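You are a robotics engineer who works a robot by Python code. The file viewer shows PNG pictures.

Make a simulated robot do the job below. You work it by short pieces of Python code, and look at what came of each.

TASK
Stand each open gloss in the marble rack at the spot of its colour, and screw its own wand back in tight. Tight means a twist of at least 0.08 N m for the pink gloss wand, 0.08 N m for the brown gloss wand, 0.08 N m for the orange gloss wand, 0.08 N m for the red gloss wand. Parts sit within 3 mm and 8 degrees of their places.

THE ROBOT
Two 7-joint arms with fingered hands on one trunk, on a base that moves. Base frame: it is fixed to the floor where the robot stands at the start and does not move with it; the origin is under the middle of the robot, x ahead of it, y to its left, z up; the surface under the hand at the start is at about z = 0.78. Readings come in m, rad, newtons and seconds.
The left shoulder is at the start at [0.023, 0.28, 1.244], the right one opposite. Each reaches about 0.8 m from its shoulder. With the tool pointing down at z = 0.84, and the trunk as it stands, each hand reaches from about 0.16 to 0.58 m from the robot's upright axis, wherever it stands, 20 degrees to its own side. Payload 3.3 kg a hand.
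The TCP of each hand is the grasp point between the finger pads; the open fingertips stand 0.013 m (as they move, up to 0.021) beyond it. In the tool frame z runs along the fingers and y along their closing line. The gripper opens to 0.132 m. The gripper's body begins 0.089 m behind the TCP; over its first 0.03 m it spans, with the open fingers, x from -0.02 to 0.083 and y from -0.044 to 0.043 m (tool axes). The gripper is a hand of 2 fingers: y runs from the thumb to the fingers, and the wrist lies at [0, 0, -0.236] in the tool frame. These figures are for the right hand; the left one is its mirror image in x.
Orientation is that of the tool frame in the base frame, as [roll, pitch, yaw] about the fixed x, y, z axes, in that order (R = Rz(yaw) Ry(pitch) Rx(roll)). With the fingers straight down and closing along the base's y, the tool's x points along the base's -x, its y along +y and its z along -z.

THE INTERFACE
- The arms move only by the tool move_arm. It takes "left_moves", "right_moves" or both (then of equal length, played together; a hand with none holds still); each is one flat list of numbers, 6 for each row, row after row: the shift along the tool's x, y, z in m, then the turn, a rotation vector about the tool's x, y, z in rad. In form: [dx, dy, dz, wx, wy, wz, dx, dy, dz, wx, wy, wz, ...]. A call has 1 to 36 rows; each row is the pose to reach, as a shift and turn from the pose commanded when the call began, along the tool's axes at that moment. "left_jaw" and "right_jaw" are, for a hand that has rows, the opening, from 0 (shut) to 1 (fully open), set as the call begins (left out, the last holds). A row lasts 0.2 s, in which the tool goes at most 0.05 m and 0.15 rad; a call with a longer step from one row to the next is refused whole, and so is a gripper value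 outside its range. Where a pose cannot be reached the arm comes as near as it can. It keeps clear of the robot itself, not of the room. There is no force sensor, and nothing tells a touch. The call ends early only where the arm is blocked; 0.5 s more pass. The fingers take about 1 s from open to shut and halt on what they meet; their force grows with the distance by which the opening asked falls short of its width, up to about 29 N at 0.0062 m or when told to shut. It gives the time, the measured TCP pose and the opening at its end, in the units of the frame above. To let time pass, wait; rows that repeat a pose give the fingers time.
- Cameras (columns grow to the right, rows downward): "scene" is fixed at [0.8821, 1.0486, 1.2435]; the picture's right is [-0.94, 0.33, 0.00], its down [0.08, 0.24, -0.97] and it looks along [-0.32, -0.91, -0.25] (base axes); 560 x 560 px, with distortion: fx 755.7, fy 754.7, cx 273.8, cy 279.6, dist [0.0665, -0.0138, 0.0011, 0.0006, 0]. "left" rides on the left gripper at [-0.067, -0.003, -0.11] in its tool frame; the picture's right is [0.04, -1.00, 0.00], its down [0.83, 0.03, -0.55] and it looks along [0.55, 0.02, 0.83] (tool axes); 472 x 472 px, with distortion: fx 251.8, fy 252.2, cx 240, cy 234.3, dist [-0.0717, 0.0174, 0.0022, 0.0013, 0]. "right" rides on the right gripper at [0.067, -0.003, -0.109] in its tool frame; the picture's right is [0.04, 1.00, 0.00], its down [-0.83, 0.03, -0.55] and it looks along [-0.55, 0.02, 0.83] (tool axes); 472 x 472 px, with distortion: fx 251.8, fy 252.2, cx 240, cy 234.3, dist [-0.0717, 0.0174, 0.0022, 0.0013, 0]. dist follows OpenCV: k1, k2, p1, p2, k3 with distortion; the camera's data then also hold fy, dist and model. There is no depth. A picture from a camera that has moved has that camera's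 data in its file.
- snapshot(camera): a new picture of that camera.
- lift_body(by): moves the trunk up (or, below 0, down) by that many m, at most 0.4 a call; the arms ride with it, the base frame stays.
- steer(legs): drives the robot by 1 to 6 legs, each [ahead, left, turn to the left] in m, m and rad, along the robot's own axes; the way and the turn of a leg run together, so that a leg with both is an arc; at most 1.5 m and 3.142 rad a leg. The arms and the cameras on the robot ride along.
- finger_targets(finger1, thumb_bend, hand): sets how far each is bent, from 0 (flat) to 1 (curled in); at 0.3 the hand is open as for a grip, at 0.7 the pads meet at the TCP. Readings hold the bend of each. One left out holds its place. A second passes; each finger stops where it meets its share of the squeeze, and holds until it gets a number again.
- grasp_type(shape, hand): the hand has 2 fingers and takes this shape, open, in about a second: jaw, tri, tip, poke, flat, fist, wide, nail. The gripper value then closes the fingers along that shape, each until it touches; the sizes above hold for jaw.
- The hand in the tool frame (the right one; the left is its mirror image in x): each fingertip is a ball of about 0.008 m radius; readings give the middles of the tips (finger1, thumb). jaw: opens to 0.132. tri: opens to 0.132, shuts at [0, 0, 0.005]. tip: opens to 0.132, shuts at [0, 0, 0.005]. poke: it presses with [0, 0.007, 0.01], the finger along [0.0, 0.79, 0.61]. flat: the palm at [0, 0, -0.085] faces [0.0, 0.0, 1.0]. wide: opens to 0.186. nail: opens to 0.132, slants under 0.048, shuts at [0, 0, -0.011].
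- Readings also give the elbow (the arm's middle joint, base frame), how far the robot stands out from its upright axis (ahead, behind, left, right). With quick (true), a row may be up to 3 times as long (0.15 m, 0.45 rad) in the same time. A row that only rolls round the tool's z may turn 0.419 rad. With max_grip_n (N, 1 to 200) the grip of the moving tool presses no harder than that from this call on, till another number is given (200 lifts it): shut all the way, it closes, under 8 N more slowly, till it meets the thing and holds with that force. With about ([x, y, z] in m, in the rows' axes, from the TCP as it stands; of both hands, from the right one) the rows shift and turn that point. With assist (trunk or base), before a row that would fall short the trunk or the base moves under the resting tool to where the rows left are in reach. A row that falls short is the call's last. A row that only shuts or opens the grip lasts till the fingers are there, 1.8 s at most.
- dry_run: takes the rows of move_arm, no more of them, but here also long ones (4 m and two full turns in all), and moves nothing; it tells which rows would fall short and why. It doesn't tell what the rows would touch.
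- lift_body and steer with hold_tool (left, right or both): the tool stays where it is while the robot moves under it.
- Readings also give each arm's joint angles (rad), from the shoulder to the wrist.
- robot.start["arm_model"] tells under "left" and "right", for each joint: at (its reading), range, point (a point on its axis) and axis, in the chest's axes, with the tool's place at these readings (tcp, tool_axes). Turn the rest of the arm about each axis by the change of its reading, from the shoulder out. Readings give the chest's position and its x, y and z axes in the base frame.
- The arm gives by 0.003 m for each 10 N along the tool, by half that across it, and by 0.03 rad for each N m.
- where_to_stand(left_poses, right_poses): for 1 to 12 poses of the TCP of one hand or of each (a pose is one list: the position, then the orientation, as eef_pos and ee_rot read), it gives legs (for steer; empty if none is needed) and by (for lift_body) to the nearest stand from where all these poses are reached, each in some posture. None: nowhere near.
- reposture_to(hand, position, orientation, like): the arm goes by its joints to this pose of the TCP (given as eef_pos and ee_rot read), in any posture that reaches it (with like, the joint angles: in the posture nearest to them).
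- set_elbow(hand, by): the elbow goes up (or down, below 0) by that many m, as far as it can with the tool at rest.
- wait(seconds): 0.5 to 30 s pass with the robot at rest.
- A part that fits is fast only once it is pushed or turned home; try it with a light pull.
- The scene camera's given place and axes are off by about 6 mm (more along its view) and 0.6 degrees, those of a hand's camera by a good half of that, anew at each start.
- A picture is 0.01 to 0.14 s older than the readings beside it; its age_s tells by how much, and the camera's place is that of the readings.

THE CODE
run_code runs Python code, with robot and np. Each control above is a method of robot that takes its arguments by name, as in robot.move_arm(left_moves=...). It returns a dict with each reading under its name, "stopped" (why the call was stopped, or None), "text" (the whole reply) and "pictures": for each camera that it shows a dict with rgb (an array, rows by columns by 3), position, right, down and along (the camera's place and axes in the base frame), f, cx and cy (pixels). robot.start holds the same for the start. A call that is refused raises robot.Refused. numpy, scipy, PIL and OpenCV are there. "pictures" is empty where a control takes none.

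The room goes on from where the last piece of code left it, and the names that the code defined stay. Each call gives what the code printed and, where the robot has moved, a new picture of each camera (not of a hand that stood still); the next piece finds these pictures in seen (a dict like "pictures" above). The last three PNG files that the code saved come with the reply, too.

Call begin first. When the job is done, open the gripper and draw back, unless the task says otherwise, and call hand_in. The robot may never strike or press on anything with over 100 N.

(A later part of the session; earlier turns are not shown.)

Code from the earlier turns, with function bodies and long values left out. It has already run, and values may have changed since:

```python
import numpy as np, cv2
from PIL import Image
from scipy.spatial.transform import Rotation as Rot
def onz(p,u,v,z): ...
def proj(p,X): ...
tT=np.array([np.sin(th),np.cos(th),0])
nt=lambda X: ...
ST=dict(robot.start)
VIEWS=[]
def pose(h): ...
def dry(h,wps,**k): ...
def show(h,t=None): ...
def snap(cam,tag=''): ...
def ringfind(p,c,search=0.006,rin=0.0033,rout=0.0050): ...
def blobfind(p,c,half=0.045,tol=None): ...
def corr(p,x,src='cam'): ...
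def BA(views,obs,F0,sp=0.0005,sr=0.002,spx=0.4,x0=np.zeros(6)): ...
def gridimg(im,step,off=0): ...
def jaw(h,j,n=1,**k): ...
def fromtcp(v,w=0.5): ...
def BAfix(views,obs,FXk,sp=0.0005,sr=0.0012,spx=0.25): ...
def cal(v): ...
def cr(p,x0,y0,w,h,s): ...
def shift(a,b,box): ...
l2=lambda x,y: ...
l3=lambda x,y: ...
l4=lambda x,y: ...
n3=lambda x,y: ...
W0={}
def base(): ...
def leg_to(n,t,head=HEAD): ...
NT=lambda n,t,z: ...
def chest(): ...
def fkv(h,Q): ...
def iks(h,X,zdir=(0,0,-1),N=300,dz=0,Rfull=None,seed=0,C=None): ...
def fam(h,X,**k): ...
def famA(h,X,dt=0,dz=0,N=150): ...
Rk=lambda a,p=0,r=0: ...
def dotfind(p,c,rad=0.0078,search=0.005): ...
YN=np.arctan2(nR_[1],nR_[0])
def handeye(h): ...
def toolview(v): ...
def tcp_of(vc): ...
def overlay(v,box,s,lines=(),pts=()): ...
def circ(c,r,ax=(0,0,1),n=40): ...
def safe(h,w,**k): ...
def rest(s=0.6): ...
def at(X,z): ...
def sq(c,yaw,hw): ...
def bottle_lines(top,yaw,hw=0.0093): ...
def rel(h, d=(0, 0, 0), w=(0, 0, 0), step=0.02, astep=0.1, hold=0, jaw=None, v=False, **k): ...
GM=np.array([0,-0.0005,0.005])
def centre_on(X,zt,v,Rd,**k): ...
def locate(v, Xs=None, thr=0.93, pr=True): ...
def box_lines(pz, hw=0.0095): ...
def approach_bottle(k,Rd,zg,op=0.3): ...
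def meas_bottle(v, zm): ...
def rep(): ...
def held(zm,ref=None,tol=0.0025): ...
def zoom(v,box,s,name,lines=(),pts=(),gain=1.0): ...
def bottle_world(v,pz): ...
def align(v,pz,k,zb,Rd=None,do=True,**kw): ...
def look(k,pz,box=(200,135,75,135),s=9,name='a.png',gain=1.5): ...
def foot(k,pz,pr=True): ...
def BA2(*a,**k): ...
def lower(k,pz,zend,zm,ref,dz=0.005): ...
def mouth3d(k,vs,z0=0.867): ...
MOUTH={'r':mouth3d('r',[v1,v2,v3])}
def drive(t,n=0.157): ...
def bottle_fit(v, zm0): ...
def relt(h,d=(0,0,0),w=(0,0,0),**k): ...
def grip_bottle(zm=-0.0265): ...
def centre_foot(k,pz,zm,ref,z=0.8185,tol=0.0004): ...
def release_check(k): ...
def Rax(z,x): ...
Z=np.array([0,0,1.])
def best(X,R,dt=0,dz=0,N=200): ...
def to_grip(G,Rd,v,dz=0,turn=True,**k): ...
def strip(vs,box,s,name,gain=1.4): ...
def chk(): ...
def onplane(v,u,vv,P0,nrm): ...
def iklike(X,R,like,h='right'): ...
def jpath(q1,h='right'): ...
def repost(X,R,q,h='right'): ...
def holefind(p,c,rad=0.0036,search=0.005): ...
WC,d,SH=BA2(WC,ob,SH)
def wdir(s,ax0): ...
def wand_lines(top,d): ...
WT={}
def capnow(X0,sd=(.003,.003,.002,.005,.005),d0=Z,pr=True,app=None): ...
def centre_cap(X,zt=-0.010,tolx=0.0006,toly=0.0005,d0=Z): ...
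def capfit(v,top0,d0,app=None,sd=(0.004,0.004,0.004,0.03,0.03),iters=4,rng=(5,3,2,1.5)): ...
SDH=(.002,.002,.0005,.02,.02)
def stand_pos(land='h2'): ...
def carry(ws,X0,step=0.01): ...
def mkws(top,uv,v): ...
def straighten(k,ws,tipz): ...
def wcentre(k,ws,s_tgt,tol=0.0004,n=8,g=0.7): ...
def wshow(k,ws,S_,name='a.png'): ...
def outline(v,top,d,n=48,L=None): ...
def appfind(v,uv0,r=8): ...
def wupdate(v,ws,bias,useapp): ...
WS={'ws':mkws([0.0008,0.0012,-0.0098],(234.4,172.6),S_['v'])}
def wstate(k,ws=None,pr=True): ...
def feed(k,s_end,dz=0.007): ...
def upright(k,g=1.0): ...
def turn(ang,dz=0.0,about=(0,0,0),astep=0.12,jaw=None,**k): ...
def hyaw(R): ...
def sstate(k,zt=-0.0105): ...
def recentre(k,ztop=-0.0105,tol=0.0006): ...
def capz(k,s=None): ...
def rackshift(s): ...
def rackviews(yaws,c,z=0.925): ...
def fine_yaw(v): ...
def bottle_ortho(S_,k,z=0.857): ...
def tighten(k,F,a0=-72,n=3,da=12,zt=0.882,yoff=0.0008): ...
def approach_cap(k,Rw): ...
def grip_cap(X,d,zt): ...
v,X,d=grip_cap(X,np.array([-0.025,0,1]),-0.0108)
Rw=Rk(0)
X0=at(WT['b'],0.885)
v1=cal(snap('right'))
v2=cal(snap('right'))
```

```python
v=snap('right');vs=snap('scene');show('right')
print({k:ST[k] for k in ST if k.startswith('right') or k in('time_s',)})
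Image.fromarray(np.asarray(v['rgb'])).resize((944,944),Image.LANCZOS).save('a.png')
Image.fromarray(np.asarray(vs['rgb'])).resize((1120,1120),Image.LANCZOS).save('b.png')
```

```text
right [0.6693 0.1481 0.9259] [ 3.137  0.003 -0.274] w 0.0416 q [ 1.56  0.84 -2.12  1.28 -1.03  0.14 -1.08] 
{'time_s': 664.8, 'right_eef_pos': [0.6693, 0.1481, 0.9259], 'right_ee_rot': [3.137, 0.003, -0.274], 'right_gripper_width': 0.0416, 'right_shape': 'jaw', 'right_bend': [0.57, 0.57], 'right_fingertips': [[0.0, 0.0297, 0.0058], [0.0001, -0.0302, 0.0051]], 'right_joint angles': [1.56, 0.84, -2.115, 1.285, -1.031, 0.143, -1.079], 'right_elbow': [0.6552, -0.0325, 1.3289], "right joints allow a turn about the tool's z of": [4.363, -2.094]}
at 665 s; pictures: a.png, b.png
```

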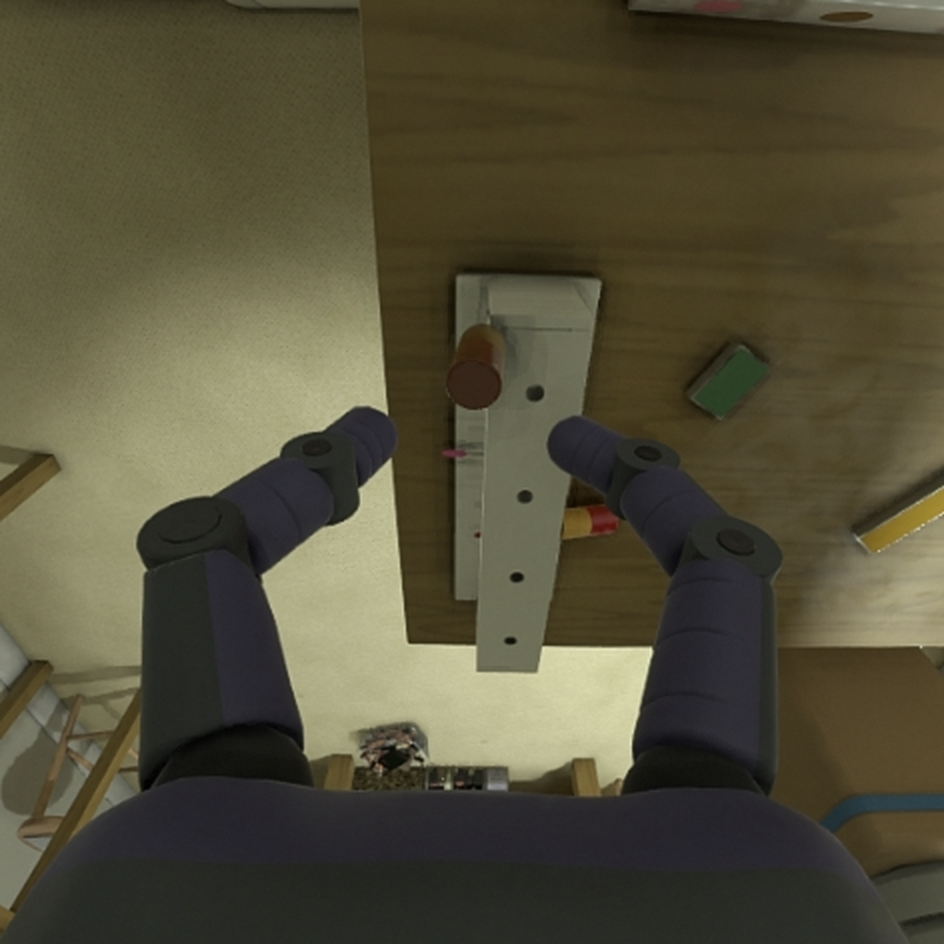

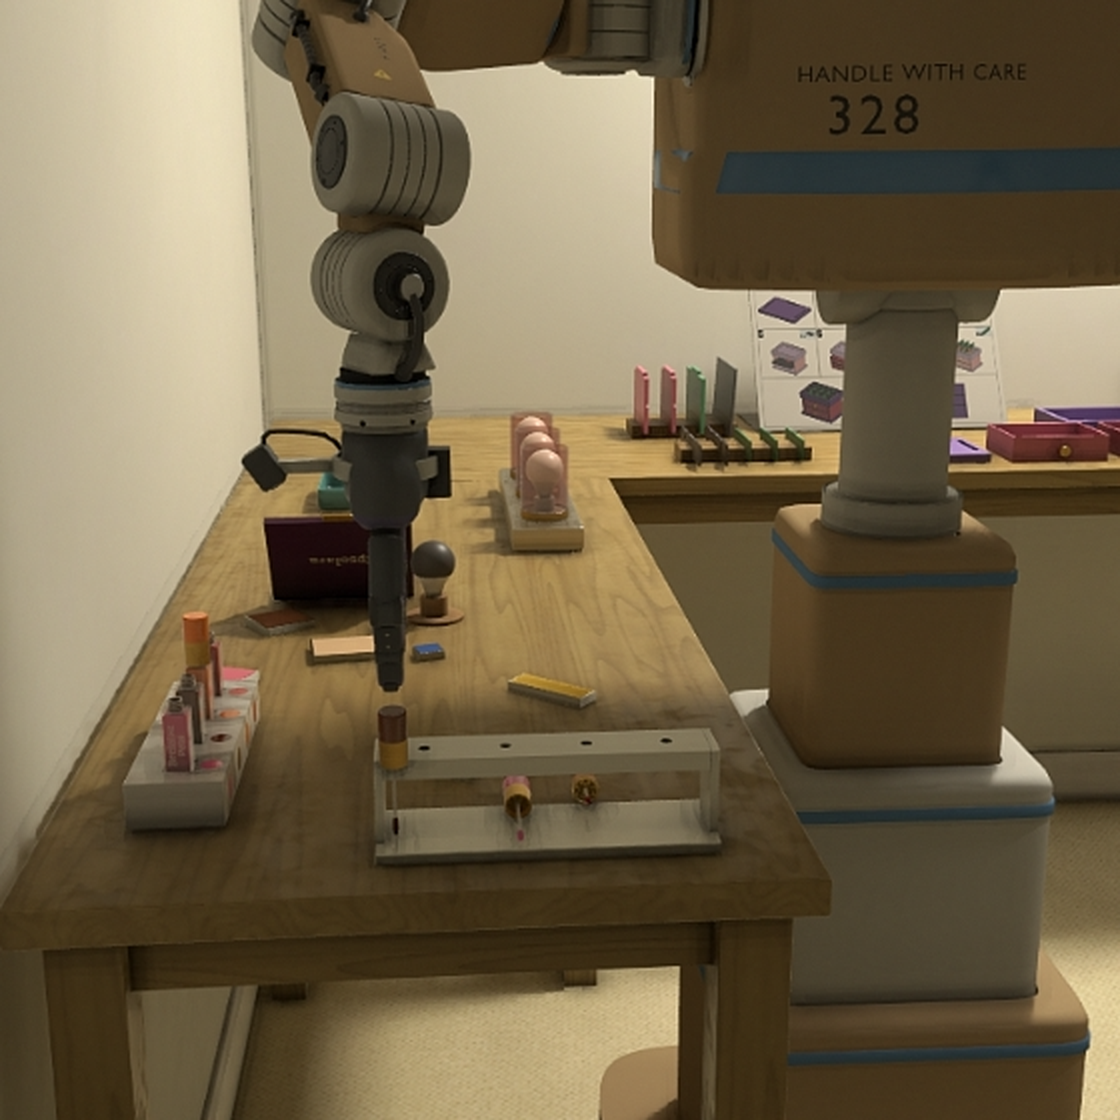

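```python
vc=cal(v);T,R=tcp_of(vc)
top0=R.T@(NT(0.6062,0.3228,0.886)-T)
print('pred top in tool',top0)
X,d,e=capfit(toolview(v),top0,Z,sd=(.003,.003,.001,.03,.03))
print(X,d,e,'world',nt(T+R@X),nt(R@d))
zoom(toolview(v),(205,140,70,110),8,'a.png',wand_lines(X,d),gain=1.6)
Image.fromarray(cr(vs,170,330,160,120,7)).save('b.png')
```

```text
pred top in tool [ 0.0011 -0.0004  0.04  ]
[ 0.0008 -0.0004  0.04  ] [ 0.0093 -0.0053  0.9999] 0.19309737858795445 world [0.6059 0.3228 0.886 ] [ 0.0061  0.001  -1.    ]
at 665 s; pictures: a.png, b.png
```

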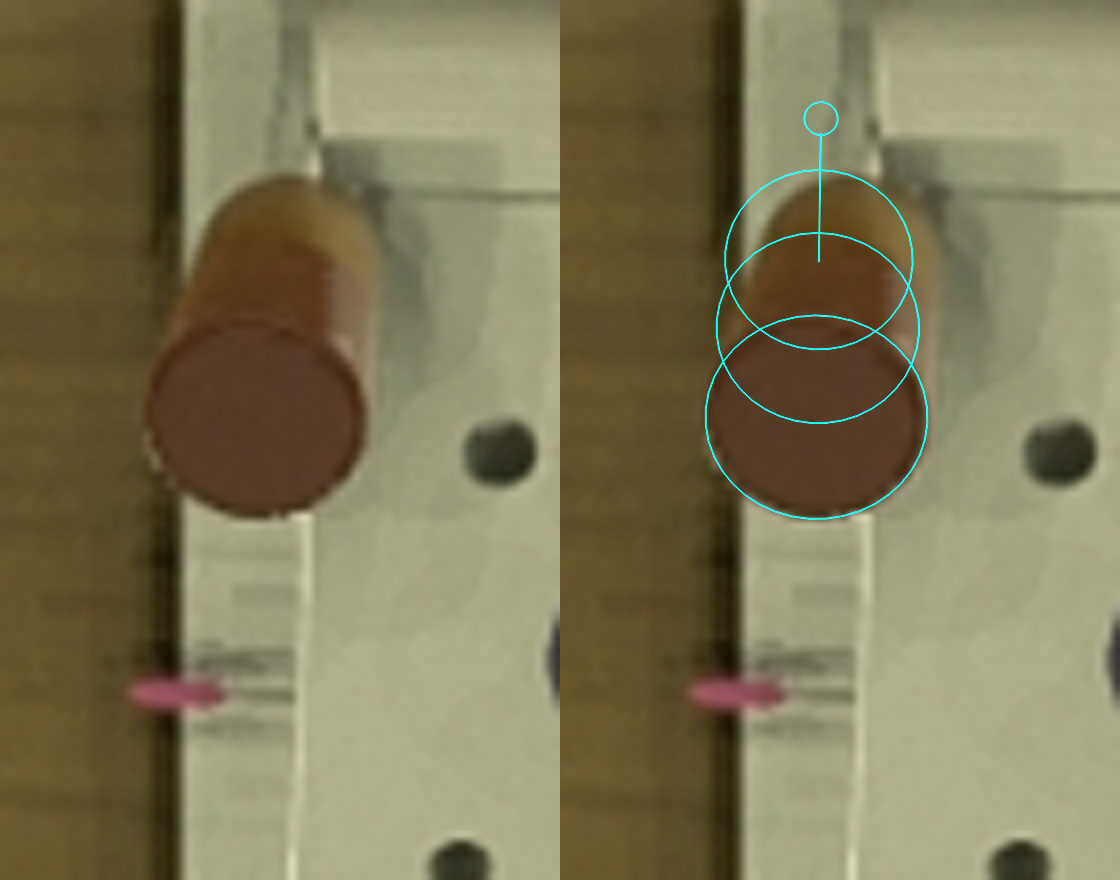

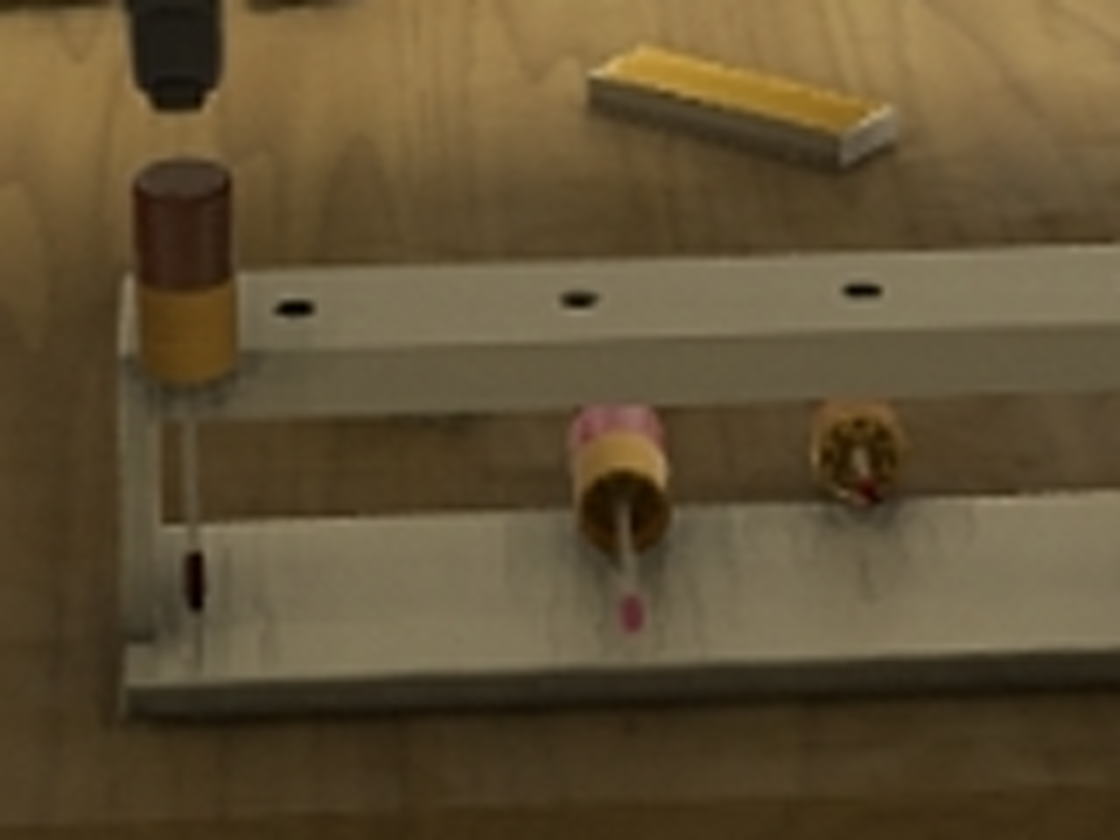

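```python
for dy in (0.04,0.07,0.1):
    d0=np.array([0,dy,1.]);d0/=np.linalg.norm(d0)
    X,d,e=capfit(toolview(v),top0,d0,sd=(.003,.003,.001,.06,.06),iters=6)
    print(X,d,e,'world',nt(T+R@X),nt(R@d))
zoom(toolview(v),(205,140,70,110),8,'a.png',wand_lines(X,d),gain=1.6)
# bar edges in this view
for uv in [(244.5,165),(243.5,204),(241.7,249)]: print(nt(onz(vc,*uv,0.848)))
```

```text
[ 0.0007 -0.0004  0.04  ] [ 0.0357 -0.004   0.9994] 0.18295716989511157 world [0.6058 0.3228 0.886 ] [ 0.0325 -0.0004 -0.9995]
[ 0.0007 -0.0005  0.0401] [0.0261 0.0269 0.9993] 0.15943546612326143 world [0.6058 0.3229 0.8859] [ 0.0228 -0.0312 -0.9993]
[ 0.0007 -0.0005  0.0401] [0.0237 0.0418 0.9988] 0.1629325483909746 world [0.6058 0.3229 0.8859] [ 0.0204 -0.0461 -0.9987]
[0.6121 0.317  0.848 ]
[0.5775 0.316  0.848 ]
[0.5286 0.3153 0.848 ]
at 665 s; pictures: a.png
```

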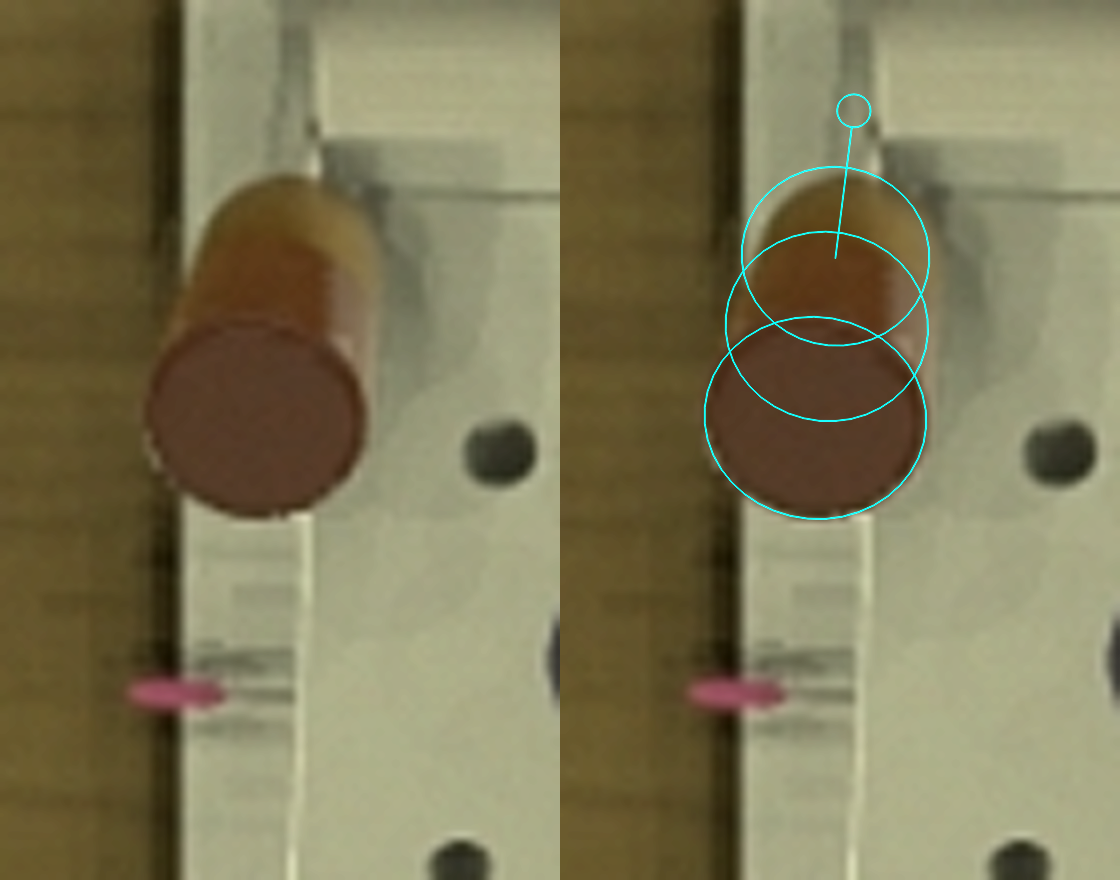

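```python
D0=np.array([0.015,0.065,1.]);D0/=np.linalg.norm(D0)
rel('right',(0,0,-0.028),step=0.005);rest(0.6)
v,X,d=capnow([0.0007,-0.0005,0.012],sd=(.003,.003,.0006,.02,.02),d0=D0);v1=v
print(pose('right')[0])
zoom(toolview(v),(195,140,85,130),6.5,'a.png',wand_lines(X,d),gain=1.6)
```

```text
  t 667.1 w 0.0416 tips [  0.   29.7   5.8   0.1 -30.2   5.1] top [ 1.2 -0.5 12.1] dir [0.016 0.063] e 0.16
[0.6682 0.1483 0.8966]
at 667 s; pictures: scene, right, a.png
```

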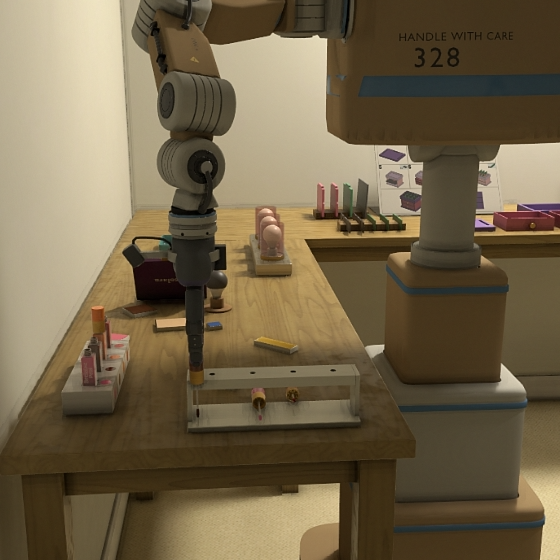

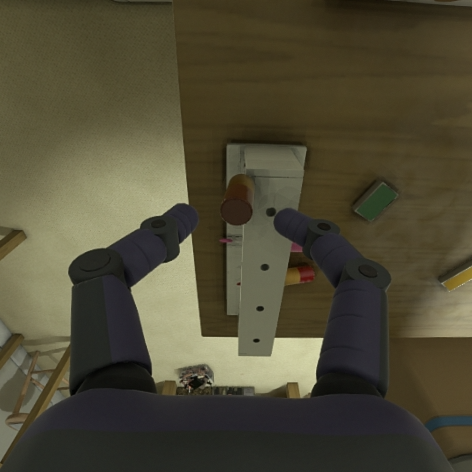

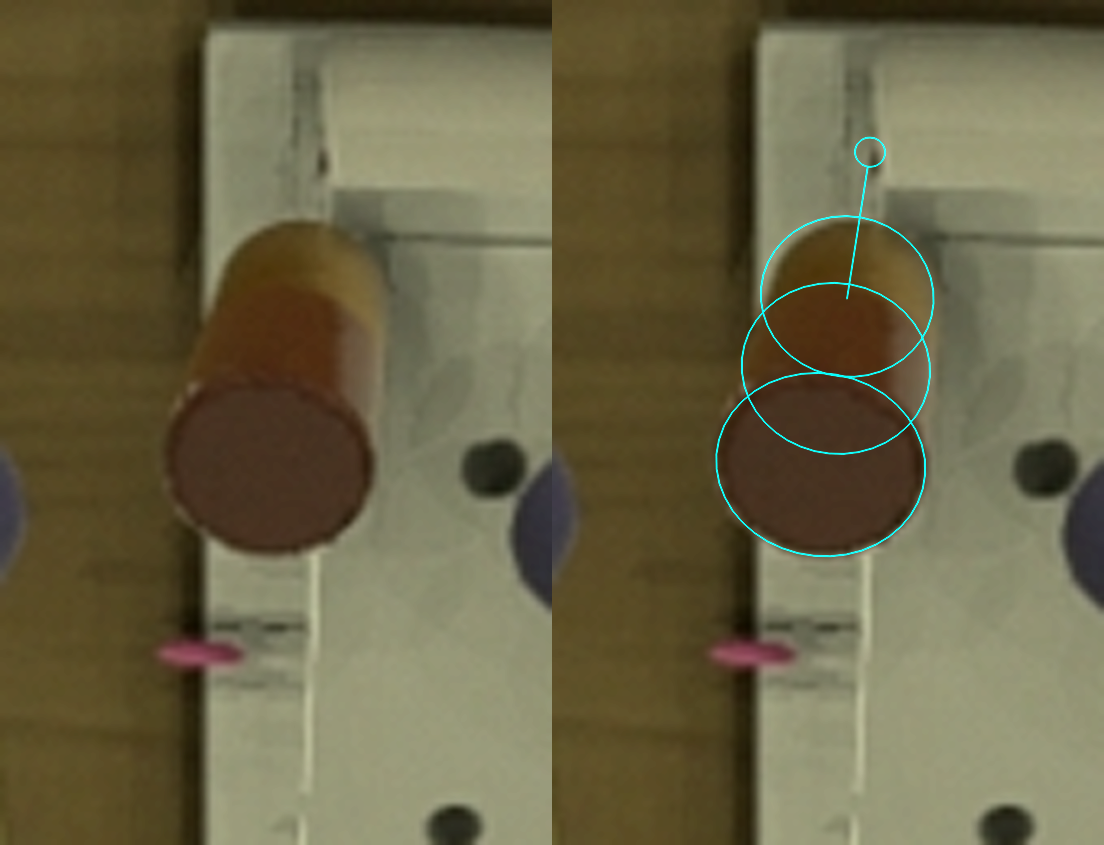

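```python
dR=Rot.from_rotvec([-0.07,0,0]).as_matrix()
# new TCP so that the cap top sits at (0,-0.0005,-0.011) in the new tool frame
dT=X-dR@np.array([0.0003,-0.0005,-0.011]);print(dT)
relt('right',dT,[-0.07,0,0],step=0.004,astep=0.02);rest(0.7)
v,X,d=capnow([0.0003,-0.0005,-0.011],sd=(.003,.003,.0007,.02,.02));v2=v
print(pose('right')[0],tcp_of(cal(v))[0])
zoom(toolview(v),(185,140,105,130),5.5,'a.png',wand_lines(X,d),gain=1.6)
```

```text
[0.0009 0.0007 0.023 ]
  t 669.4 w 0.0416 tips [  0.   29.7   5.8   0.1 -30.2   5.1] top [ -0.7  -0.3 -11.4] dir [ 0.008 -0.01 ] e 0.28
[0.6689 0.1463 0.8729] [0.6681 0.1473 0.8727]
at 669 s; pictures: scene, right, a.png
```

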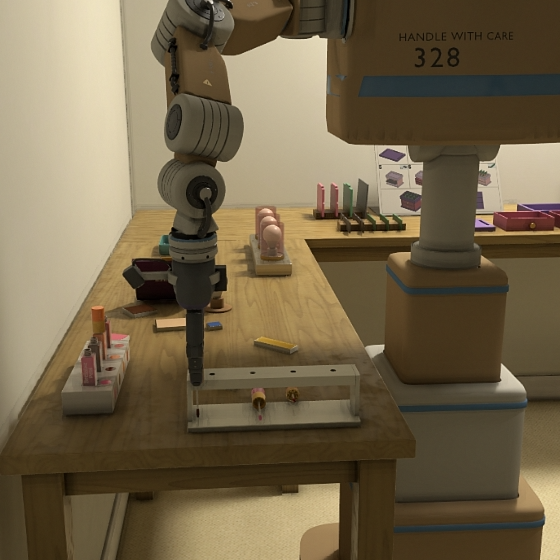

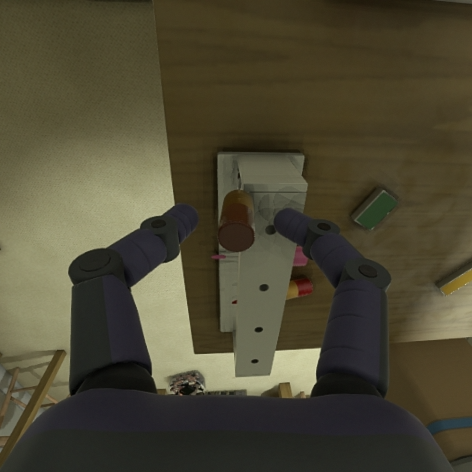

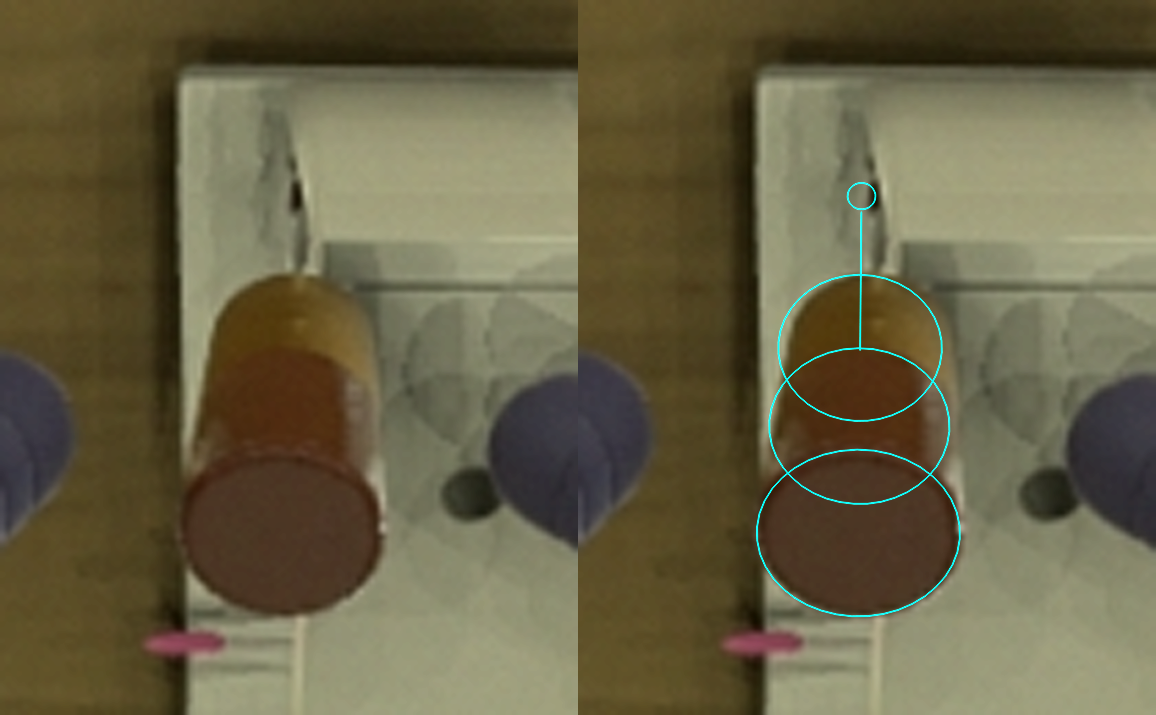

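```python
vs_=[v2]
jaw('right',0.23);rest(0.6);v,X,d=capnow([-0.0003,-0.0003,-0.012],sd=(.003,.003,.0005,.02,.02));vs_.append(v)
jaw('right',0.18);rest(0.6);v,X,d=capnow([-0.0003,-0.0003,-0.012],sd=(.003,.003,.0005,.02,.02));vs_.append(v)
strip(vs_,(195,160,85,105),5.5,'a.png',gain=1.7)
s=snap('scene');Image.fromarray(np.clip(cr(s,175,345,45,80,12)*1.7,0,255).astype(np.uint8)).save('b.png')
```

```text
t 670.6 w 0.0310 tips [  0.1  23.2   5.1   0.  -24.4   4.6] top [ -0.2  -0.1 -12. ] dir [ 0.002 -0.001] e 0.19
  t 672.3 w 0.0227 tips [ -0.1  20.7   4.9   0.4 -20.2   4.9] top [  0.3  -3.7 -12. ] dir [0.007 0.012] e 0.28
at 672 s; pictures: scene, right, a.png, b.png
```

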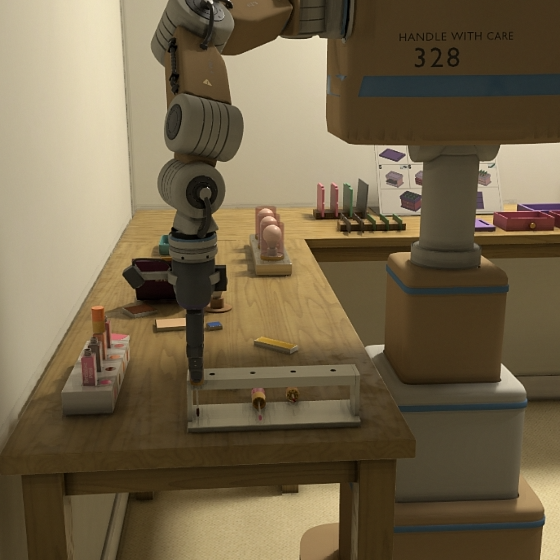

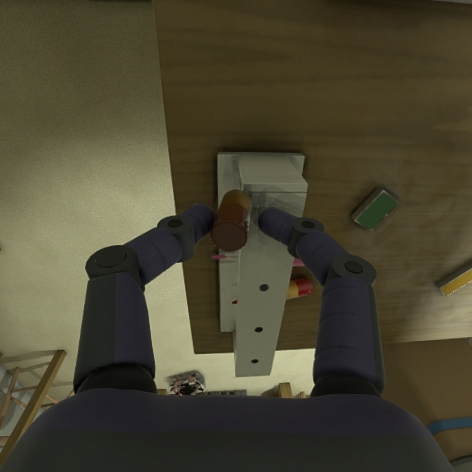

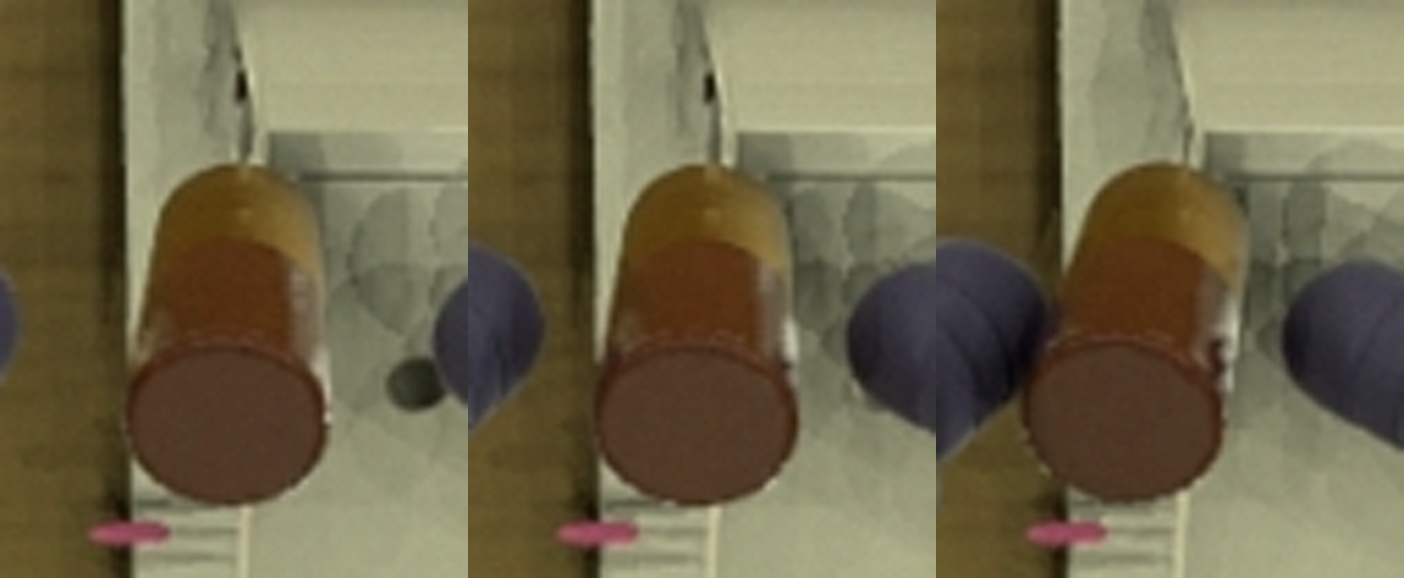

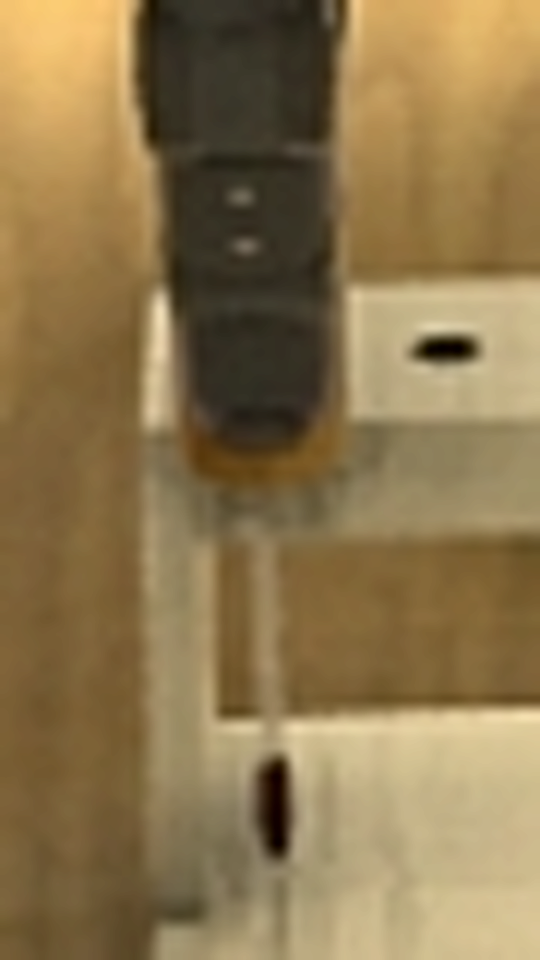

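```python
vs_=[v]
jaw('right',0.0,max_grip_n=6);rest(0.6)
v,X,d=capnow([0,-0.0005,-0.012],sd=(.003,.003,.0005,.02,.02));vs_.append(v)
rest(1.0)
v,X,d=capnow([0,-0.0005,-0.012],sd=(.003,.003,.0005,.02,.02));vs_.append(v)
strip(vs_,(195,160,85,105),5.5,'a.png',gain=1.7)
```

```text
t 673.8 w 0.0150 tips [  0.   16.3   4.5   0.3 -15.4   5.5] top [ -0.7   1.1 -12.1] dir [ 0.001 -0.003] e 0.13
  t 674.8 w 0.0150 tips [  0.   16.3   4.5   0.3 -15.4   5.5] top [ -0.7   1.1 -12.1] dir [ 0.001 -0.003] e 0.14
at 675 s; pictures: scene, right, a.png
```

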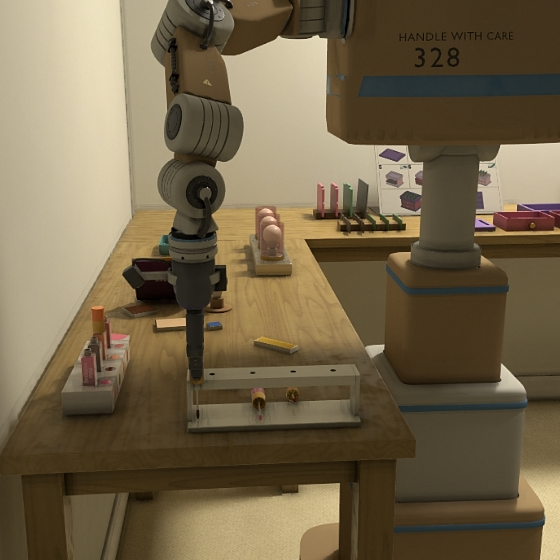

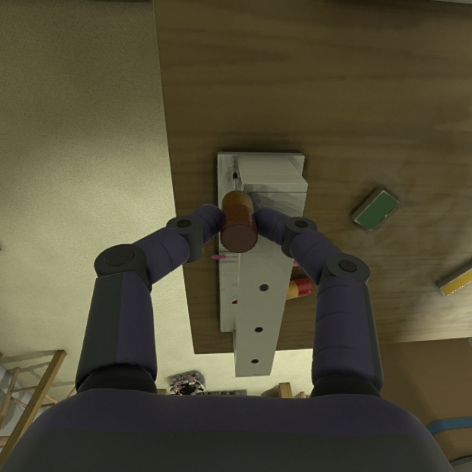

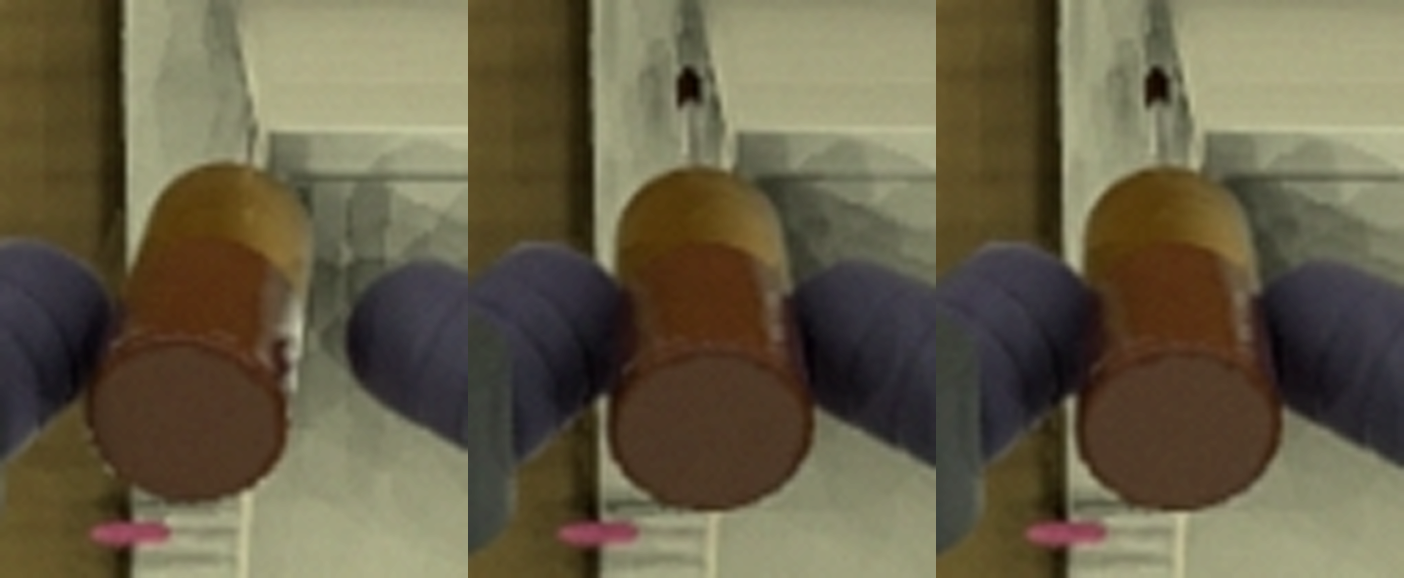

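```python
X0=X.copy();vs_=[]
rel('right',0.002*Z+0.002*tT,step=0.002);rest(0.6)
v,X,d=capnow(X0,SDH);vs_.append(v);assert np.linalg.norm(X-X0)<0.003 and ST['right_gripper_width']>0.01
p,R=pose('right')
safe('right',[(p+0.012*Z,Rk(0))],step=0.004,astep=0.02);rest(0.5)
v,X,d=capnow(X,SDH);vs_.append(v);assert np.linalg.norm(X-X0)<0.003 and ST['right_gripper_width']>0.01
p,R=pose('right')
v,X,d=carry([(at(p,0.915),Rk(0)),(at(p,0.95),Rk(0))],X,step=0.007);vs_.append(v)
strip(vs_,(195,150,85,115),5.5,'a.png',gain=1.7)
```

```text
t 676.6 w 0.0150 tips [  0.   16.3   4.5   0.3 -15.4   5.5] top [ -0.7   1.3 -12.1] dir [-0.001 -0.006] e 0.15
right [0.6696 0.147  0.8891] [ 3.141  0.004 -0.27 ] w 0.015 q [ 1.45  0.8  -2.11  1.19 -0.95  0.14 -1.11]  perr(mm) [-1.6  0.2  2.9] rerr [ 0.     0.004 -0.005]
  t 678.3 w 0.0150 tips [  0.   16.3   4.5   0.3 -15.4   5.5] top [ -0.6   1.2 -12.2] dir [-0.001 -0.01 ] e 0.11
right [0.6679 0.147  0.9127] [ 3.139 -0.004 -0.261] w 0.015 q [ 1.52  0.83 -2.1   1.27 -1.01  0.12 -1.09]  perr(mm) [-1.6  0.1 -2.3] rerr [-0.004 -0.003  0.004]
  t 679.5 w 0.0150 tips [  0.   16.3   4.5   0.3 -15.4   5.5] top [ -0.5   1.2 -12.3] dir [ 0.003 -0.007] e 0.17
right [0.6712 0.1457 0.95  ] [-3.135 -0.003 -0.262] w 0.015 q [ 1.62  0.88 -2.08  1.35 -1.1   0.12 -1.08]  perr(mm) [ 1.7 -1.2  0. ] rerr [ 0.006 -0.005  0.003]
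  t 680.9 w 0.0150 tips [  0.   16.3   4.5   0.3 -15.4   5.5] top [ -0.4   1.2 -12.3] dir [ 0.005 -0.01 ] e 0.15
at 681 s; pictures: scene, right, a.png
```

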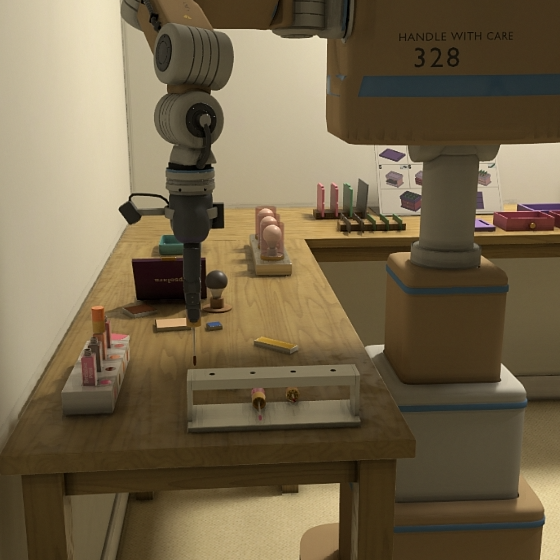

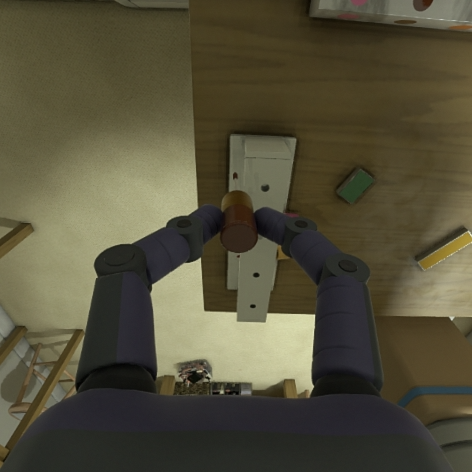

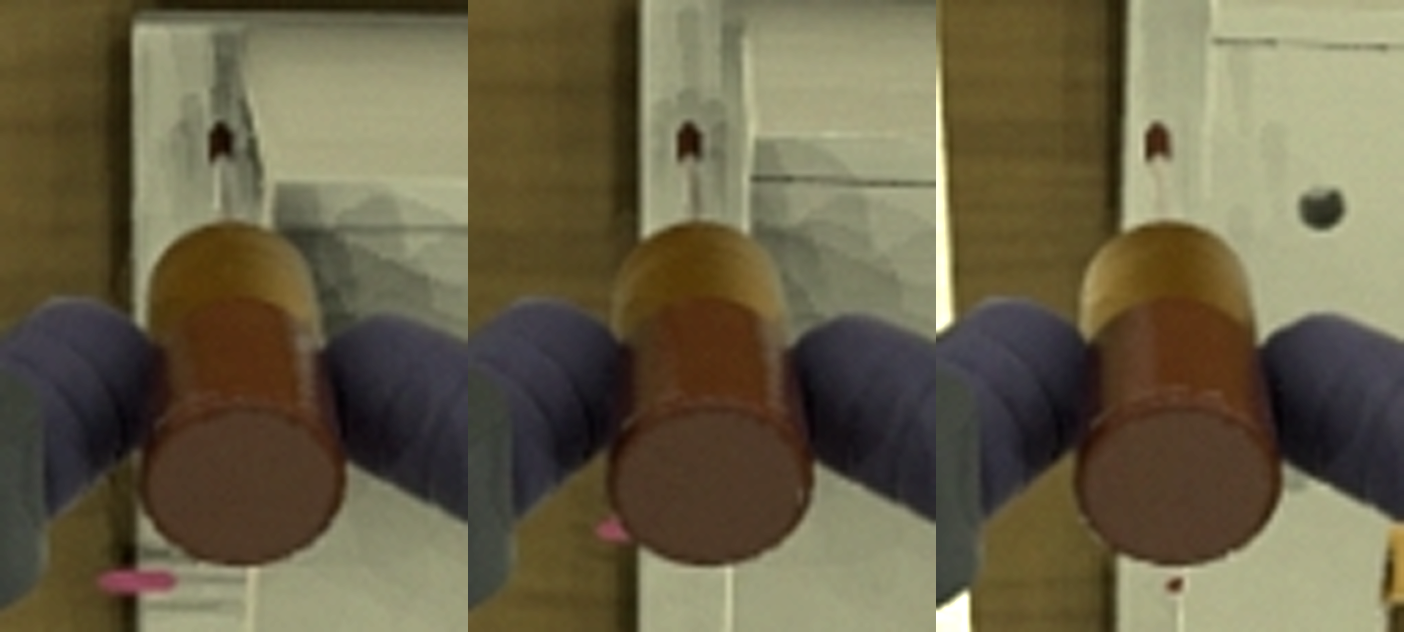

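```python
print(dry('right',[(NT(0.68,0.23,0.96),Rk(-45)),(at(MOUTH['b'],0.96),Rk(-90)),(at(MOUTH['b'],0.882),Rk(-90)),(at(MOUTH['b'],0.882),Rk(-145)),(at(MOUTH['b'],0.882),Rk(-35))]))
v,X,d=carry([(NT(0.66,0.26,0.96),Rk(-30)),(NT(0.69,0.225,0.96),Rk(-90))],X,step=0.008)
print(nt(np.r_[base()[:2],0]))
```

```text
every row is in reach
right fingertips at the last pose, as now bent (base frame): [[0.769, -0.033, 0.878], [0.793, -0.013, 0.878]]
right [0.7035 0.0745 0.9617] [ 3.139  0.003 -0.789] w 0.015 q [ 1.63  1.15 -2.01  1.52 -1.18  0.04 -0.68]  perr(mm) [-2.1  1.6  1.7] rerr [ 0.     0.004 -0.   ]
  t 683.7 w 0.0150 tips [  0.   16.3   4.5   0.3 -15.4   5.5] top [ -0.3   1.2 -12.4] dir [ 0.003 -0.   ] e 0.14
right [0.7265 0.0301 0.9592] [-3.137  0.    -1.838] w 0.015 q [ 1.58  1.3  -1.94  1.57 -1.21 -0.    0.27]  perr(mm) [ 1.4 -1.1 -0.8] rerr [-0.001 -0.004 -0.002]
  t 687.7 w 0.0150 tips [  0.   16.3   4.5   0.3 -15.4   5.5] top [ -0.4   1.1 -12.3] dir [-0.    -0.001] e 0.14
[ 0.1597 -0.0896  0.    ]
at 688 s; pictures: scene, right
```

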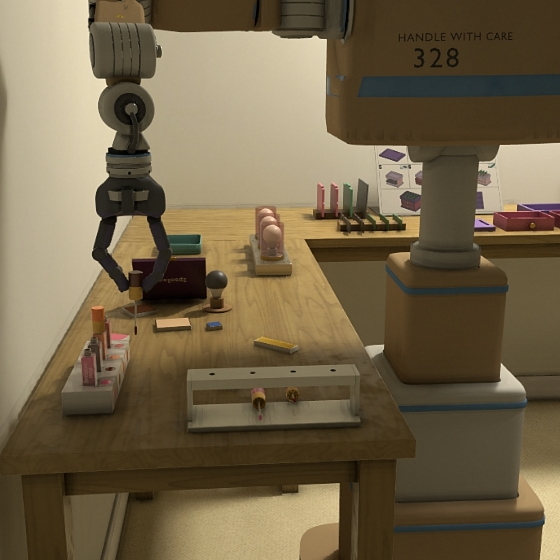

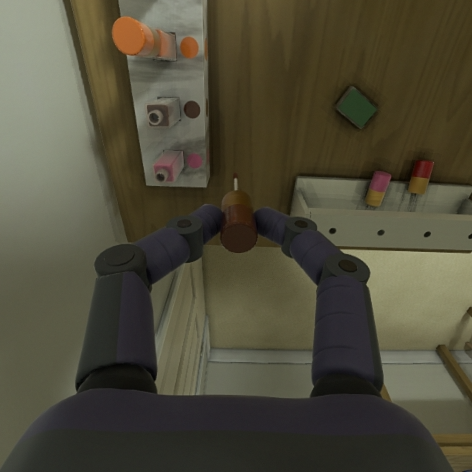

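```python
for vv in vs_:
    a,q=appfind(vv,(235.2,175.7));print(a,q,mkws([-0.0005,0.0012,-0.0122],a,vv))
WS['ws']=mkws([-0.0005,0.0012,-0.0122],a,vv);WS['bias']=(np.zeros(3),np.zeros(3))
v,X,d=carry([(at(MOUTH['b'],0.960),Rk(-90))],X,step=0.008);rest(0.5)
v=snap('right')
zoom(toolview(v),(200,135,75,125),7,'a.png',wand_lines(*WS['ws']),gain=1.6)
```

```text
[235.9353 175.8   ] 5.5 (array([-0.0005,  0.0012, -0.0122]), array([ 0.0032, -0.0281,  0.9996]))
[234.1935 175.5161] 10.0 (array([-0.0005,  0.0012, -0.0122]), array([ 0.0052, -0.0443,  0.999 ]))
[234.9351 175.1641] 13.0 (array([-0.0005,  0.0012, -0.0122]), array([ 0.009 , -0.0375,  0.9993]))
right [ 0.782  -0.0251  0.9617] [ 3.14  -0.001 -1.837] w 0.015 q [ 1.58  1.44 -1.93  1.43 -1.21  0.05  0.  ]  perr(mm) [-0.1 -1.   1.7] rerr [-0.001  0.002 -0.001]
  t 690.3 w 0.0150 tips [  0.   16.3   4.5   0.3 -15.4   5.5] top [ -0.3   1.  -12.3] dir [-0.002 -0.002] e 0.12
at 691 s; pictures: scene, right, a.png
```

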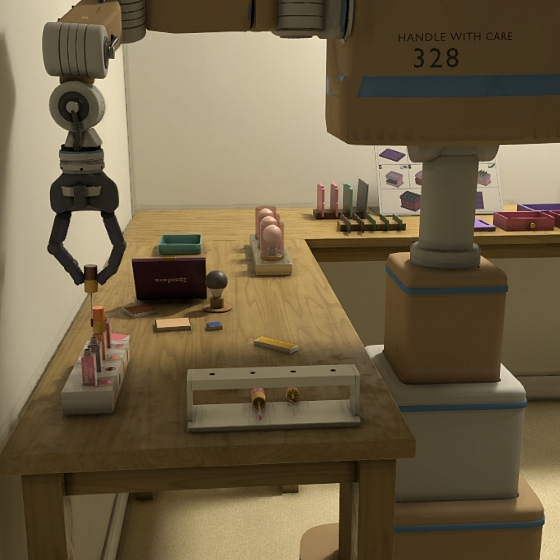

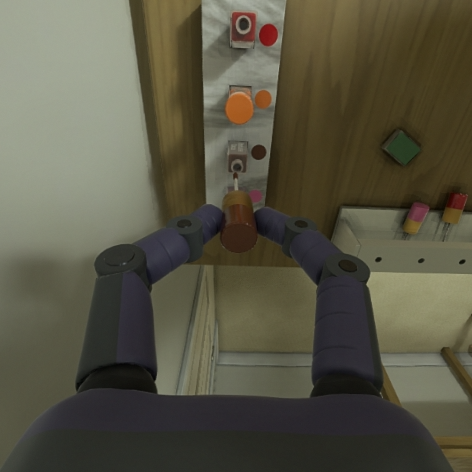

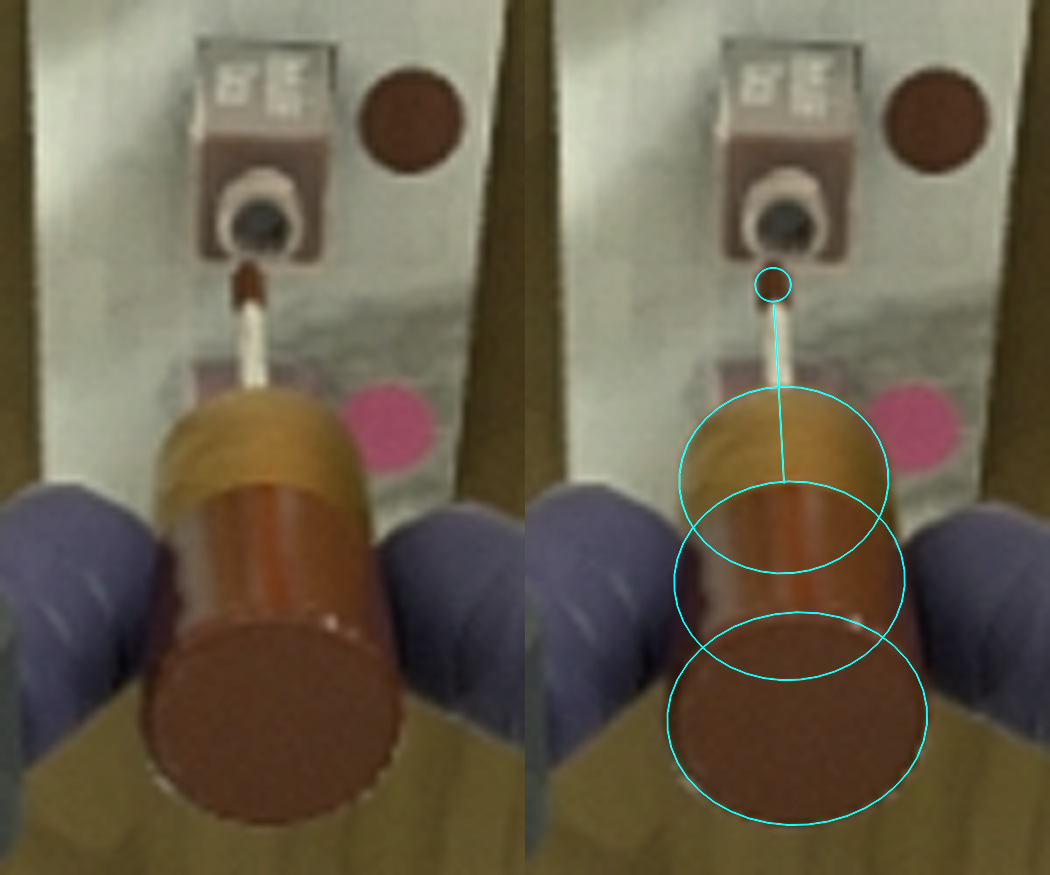

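```python
def stemx(v,rows,x0,r=5):
    f=np.asarray(v['rgb']).astype(float);out=[]
    for y in rows:
        xs=np.arange(int(round(x0))-r,int(round(x0))+r+1);g=f[y,xs].min(1);w=np.clip(g-(g.max()*0.6+0.4*np.median(g)),0,None);out.append((w*xs).sum()/max(w.sum(),1e-6))
    return np.array(out)
REF={'v':v}
print(stemx(v,range(179,190),235.8))
print([np.round(proj(toolview(v),WS['ws'][0]+L*WS['ws'][1]),2) for L in (0.08,0.07,0.06)])
print(np.asarray(v['rgb'])[170:192,235:237].mean(1).round())
```

```text
[235.5    235.8986 236.     236.     236.     235.6966 235.5926 235.5283 235.8905 235.9658 236.0179]
[array([235.07, 177.69]), array([235.36, 182.82]), array([235.67, 188.45])]
[[ 52.  48.  40.]
 [ 72.  65.  56.]
 [ 62.  52.  42.]
 [ 51.  38.  26.]
 [ 50.  33.  20.]
 [ 50.  32.  18.]
 [ 50.  32.  18.]
 [ 58.  42.  29.]
 [ 98.  88.  74.]
 [123. 118. 102.]
 [122. 120. 104.]
 [118. 116. 100.]
 [116. 113.  96.]
 [116. 114.  97.]
 [120. 118. 100.]
 [118. 117. 100.]
 [120. 118. 101.]
 [122. 120. 104.]
 [124. 120. 104.]
 [125. 119. 100.]
 [102.  92.  68.]
 [ 89.  75.  46.]]
at 691 s; pictures: none, as the robot has not moved
```

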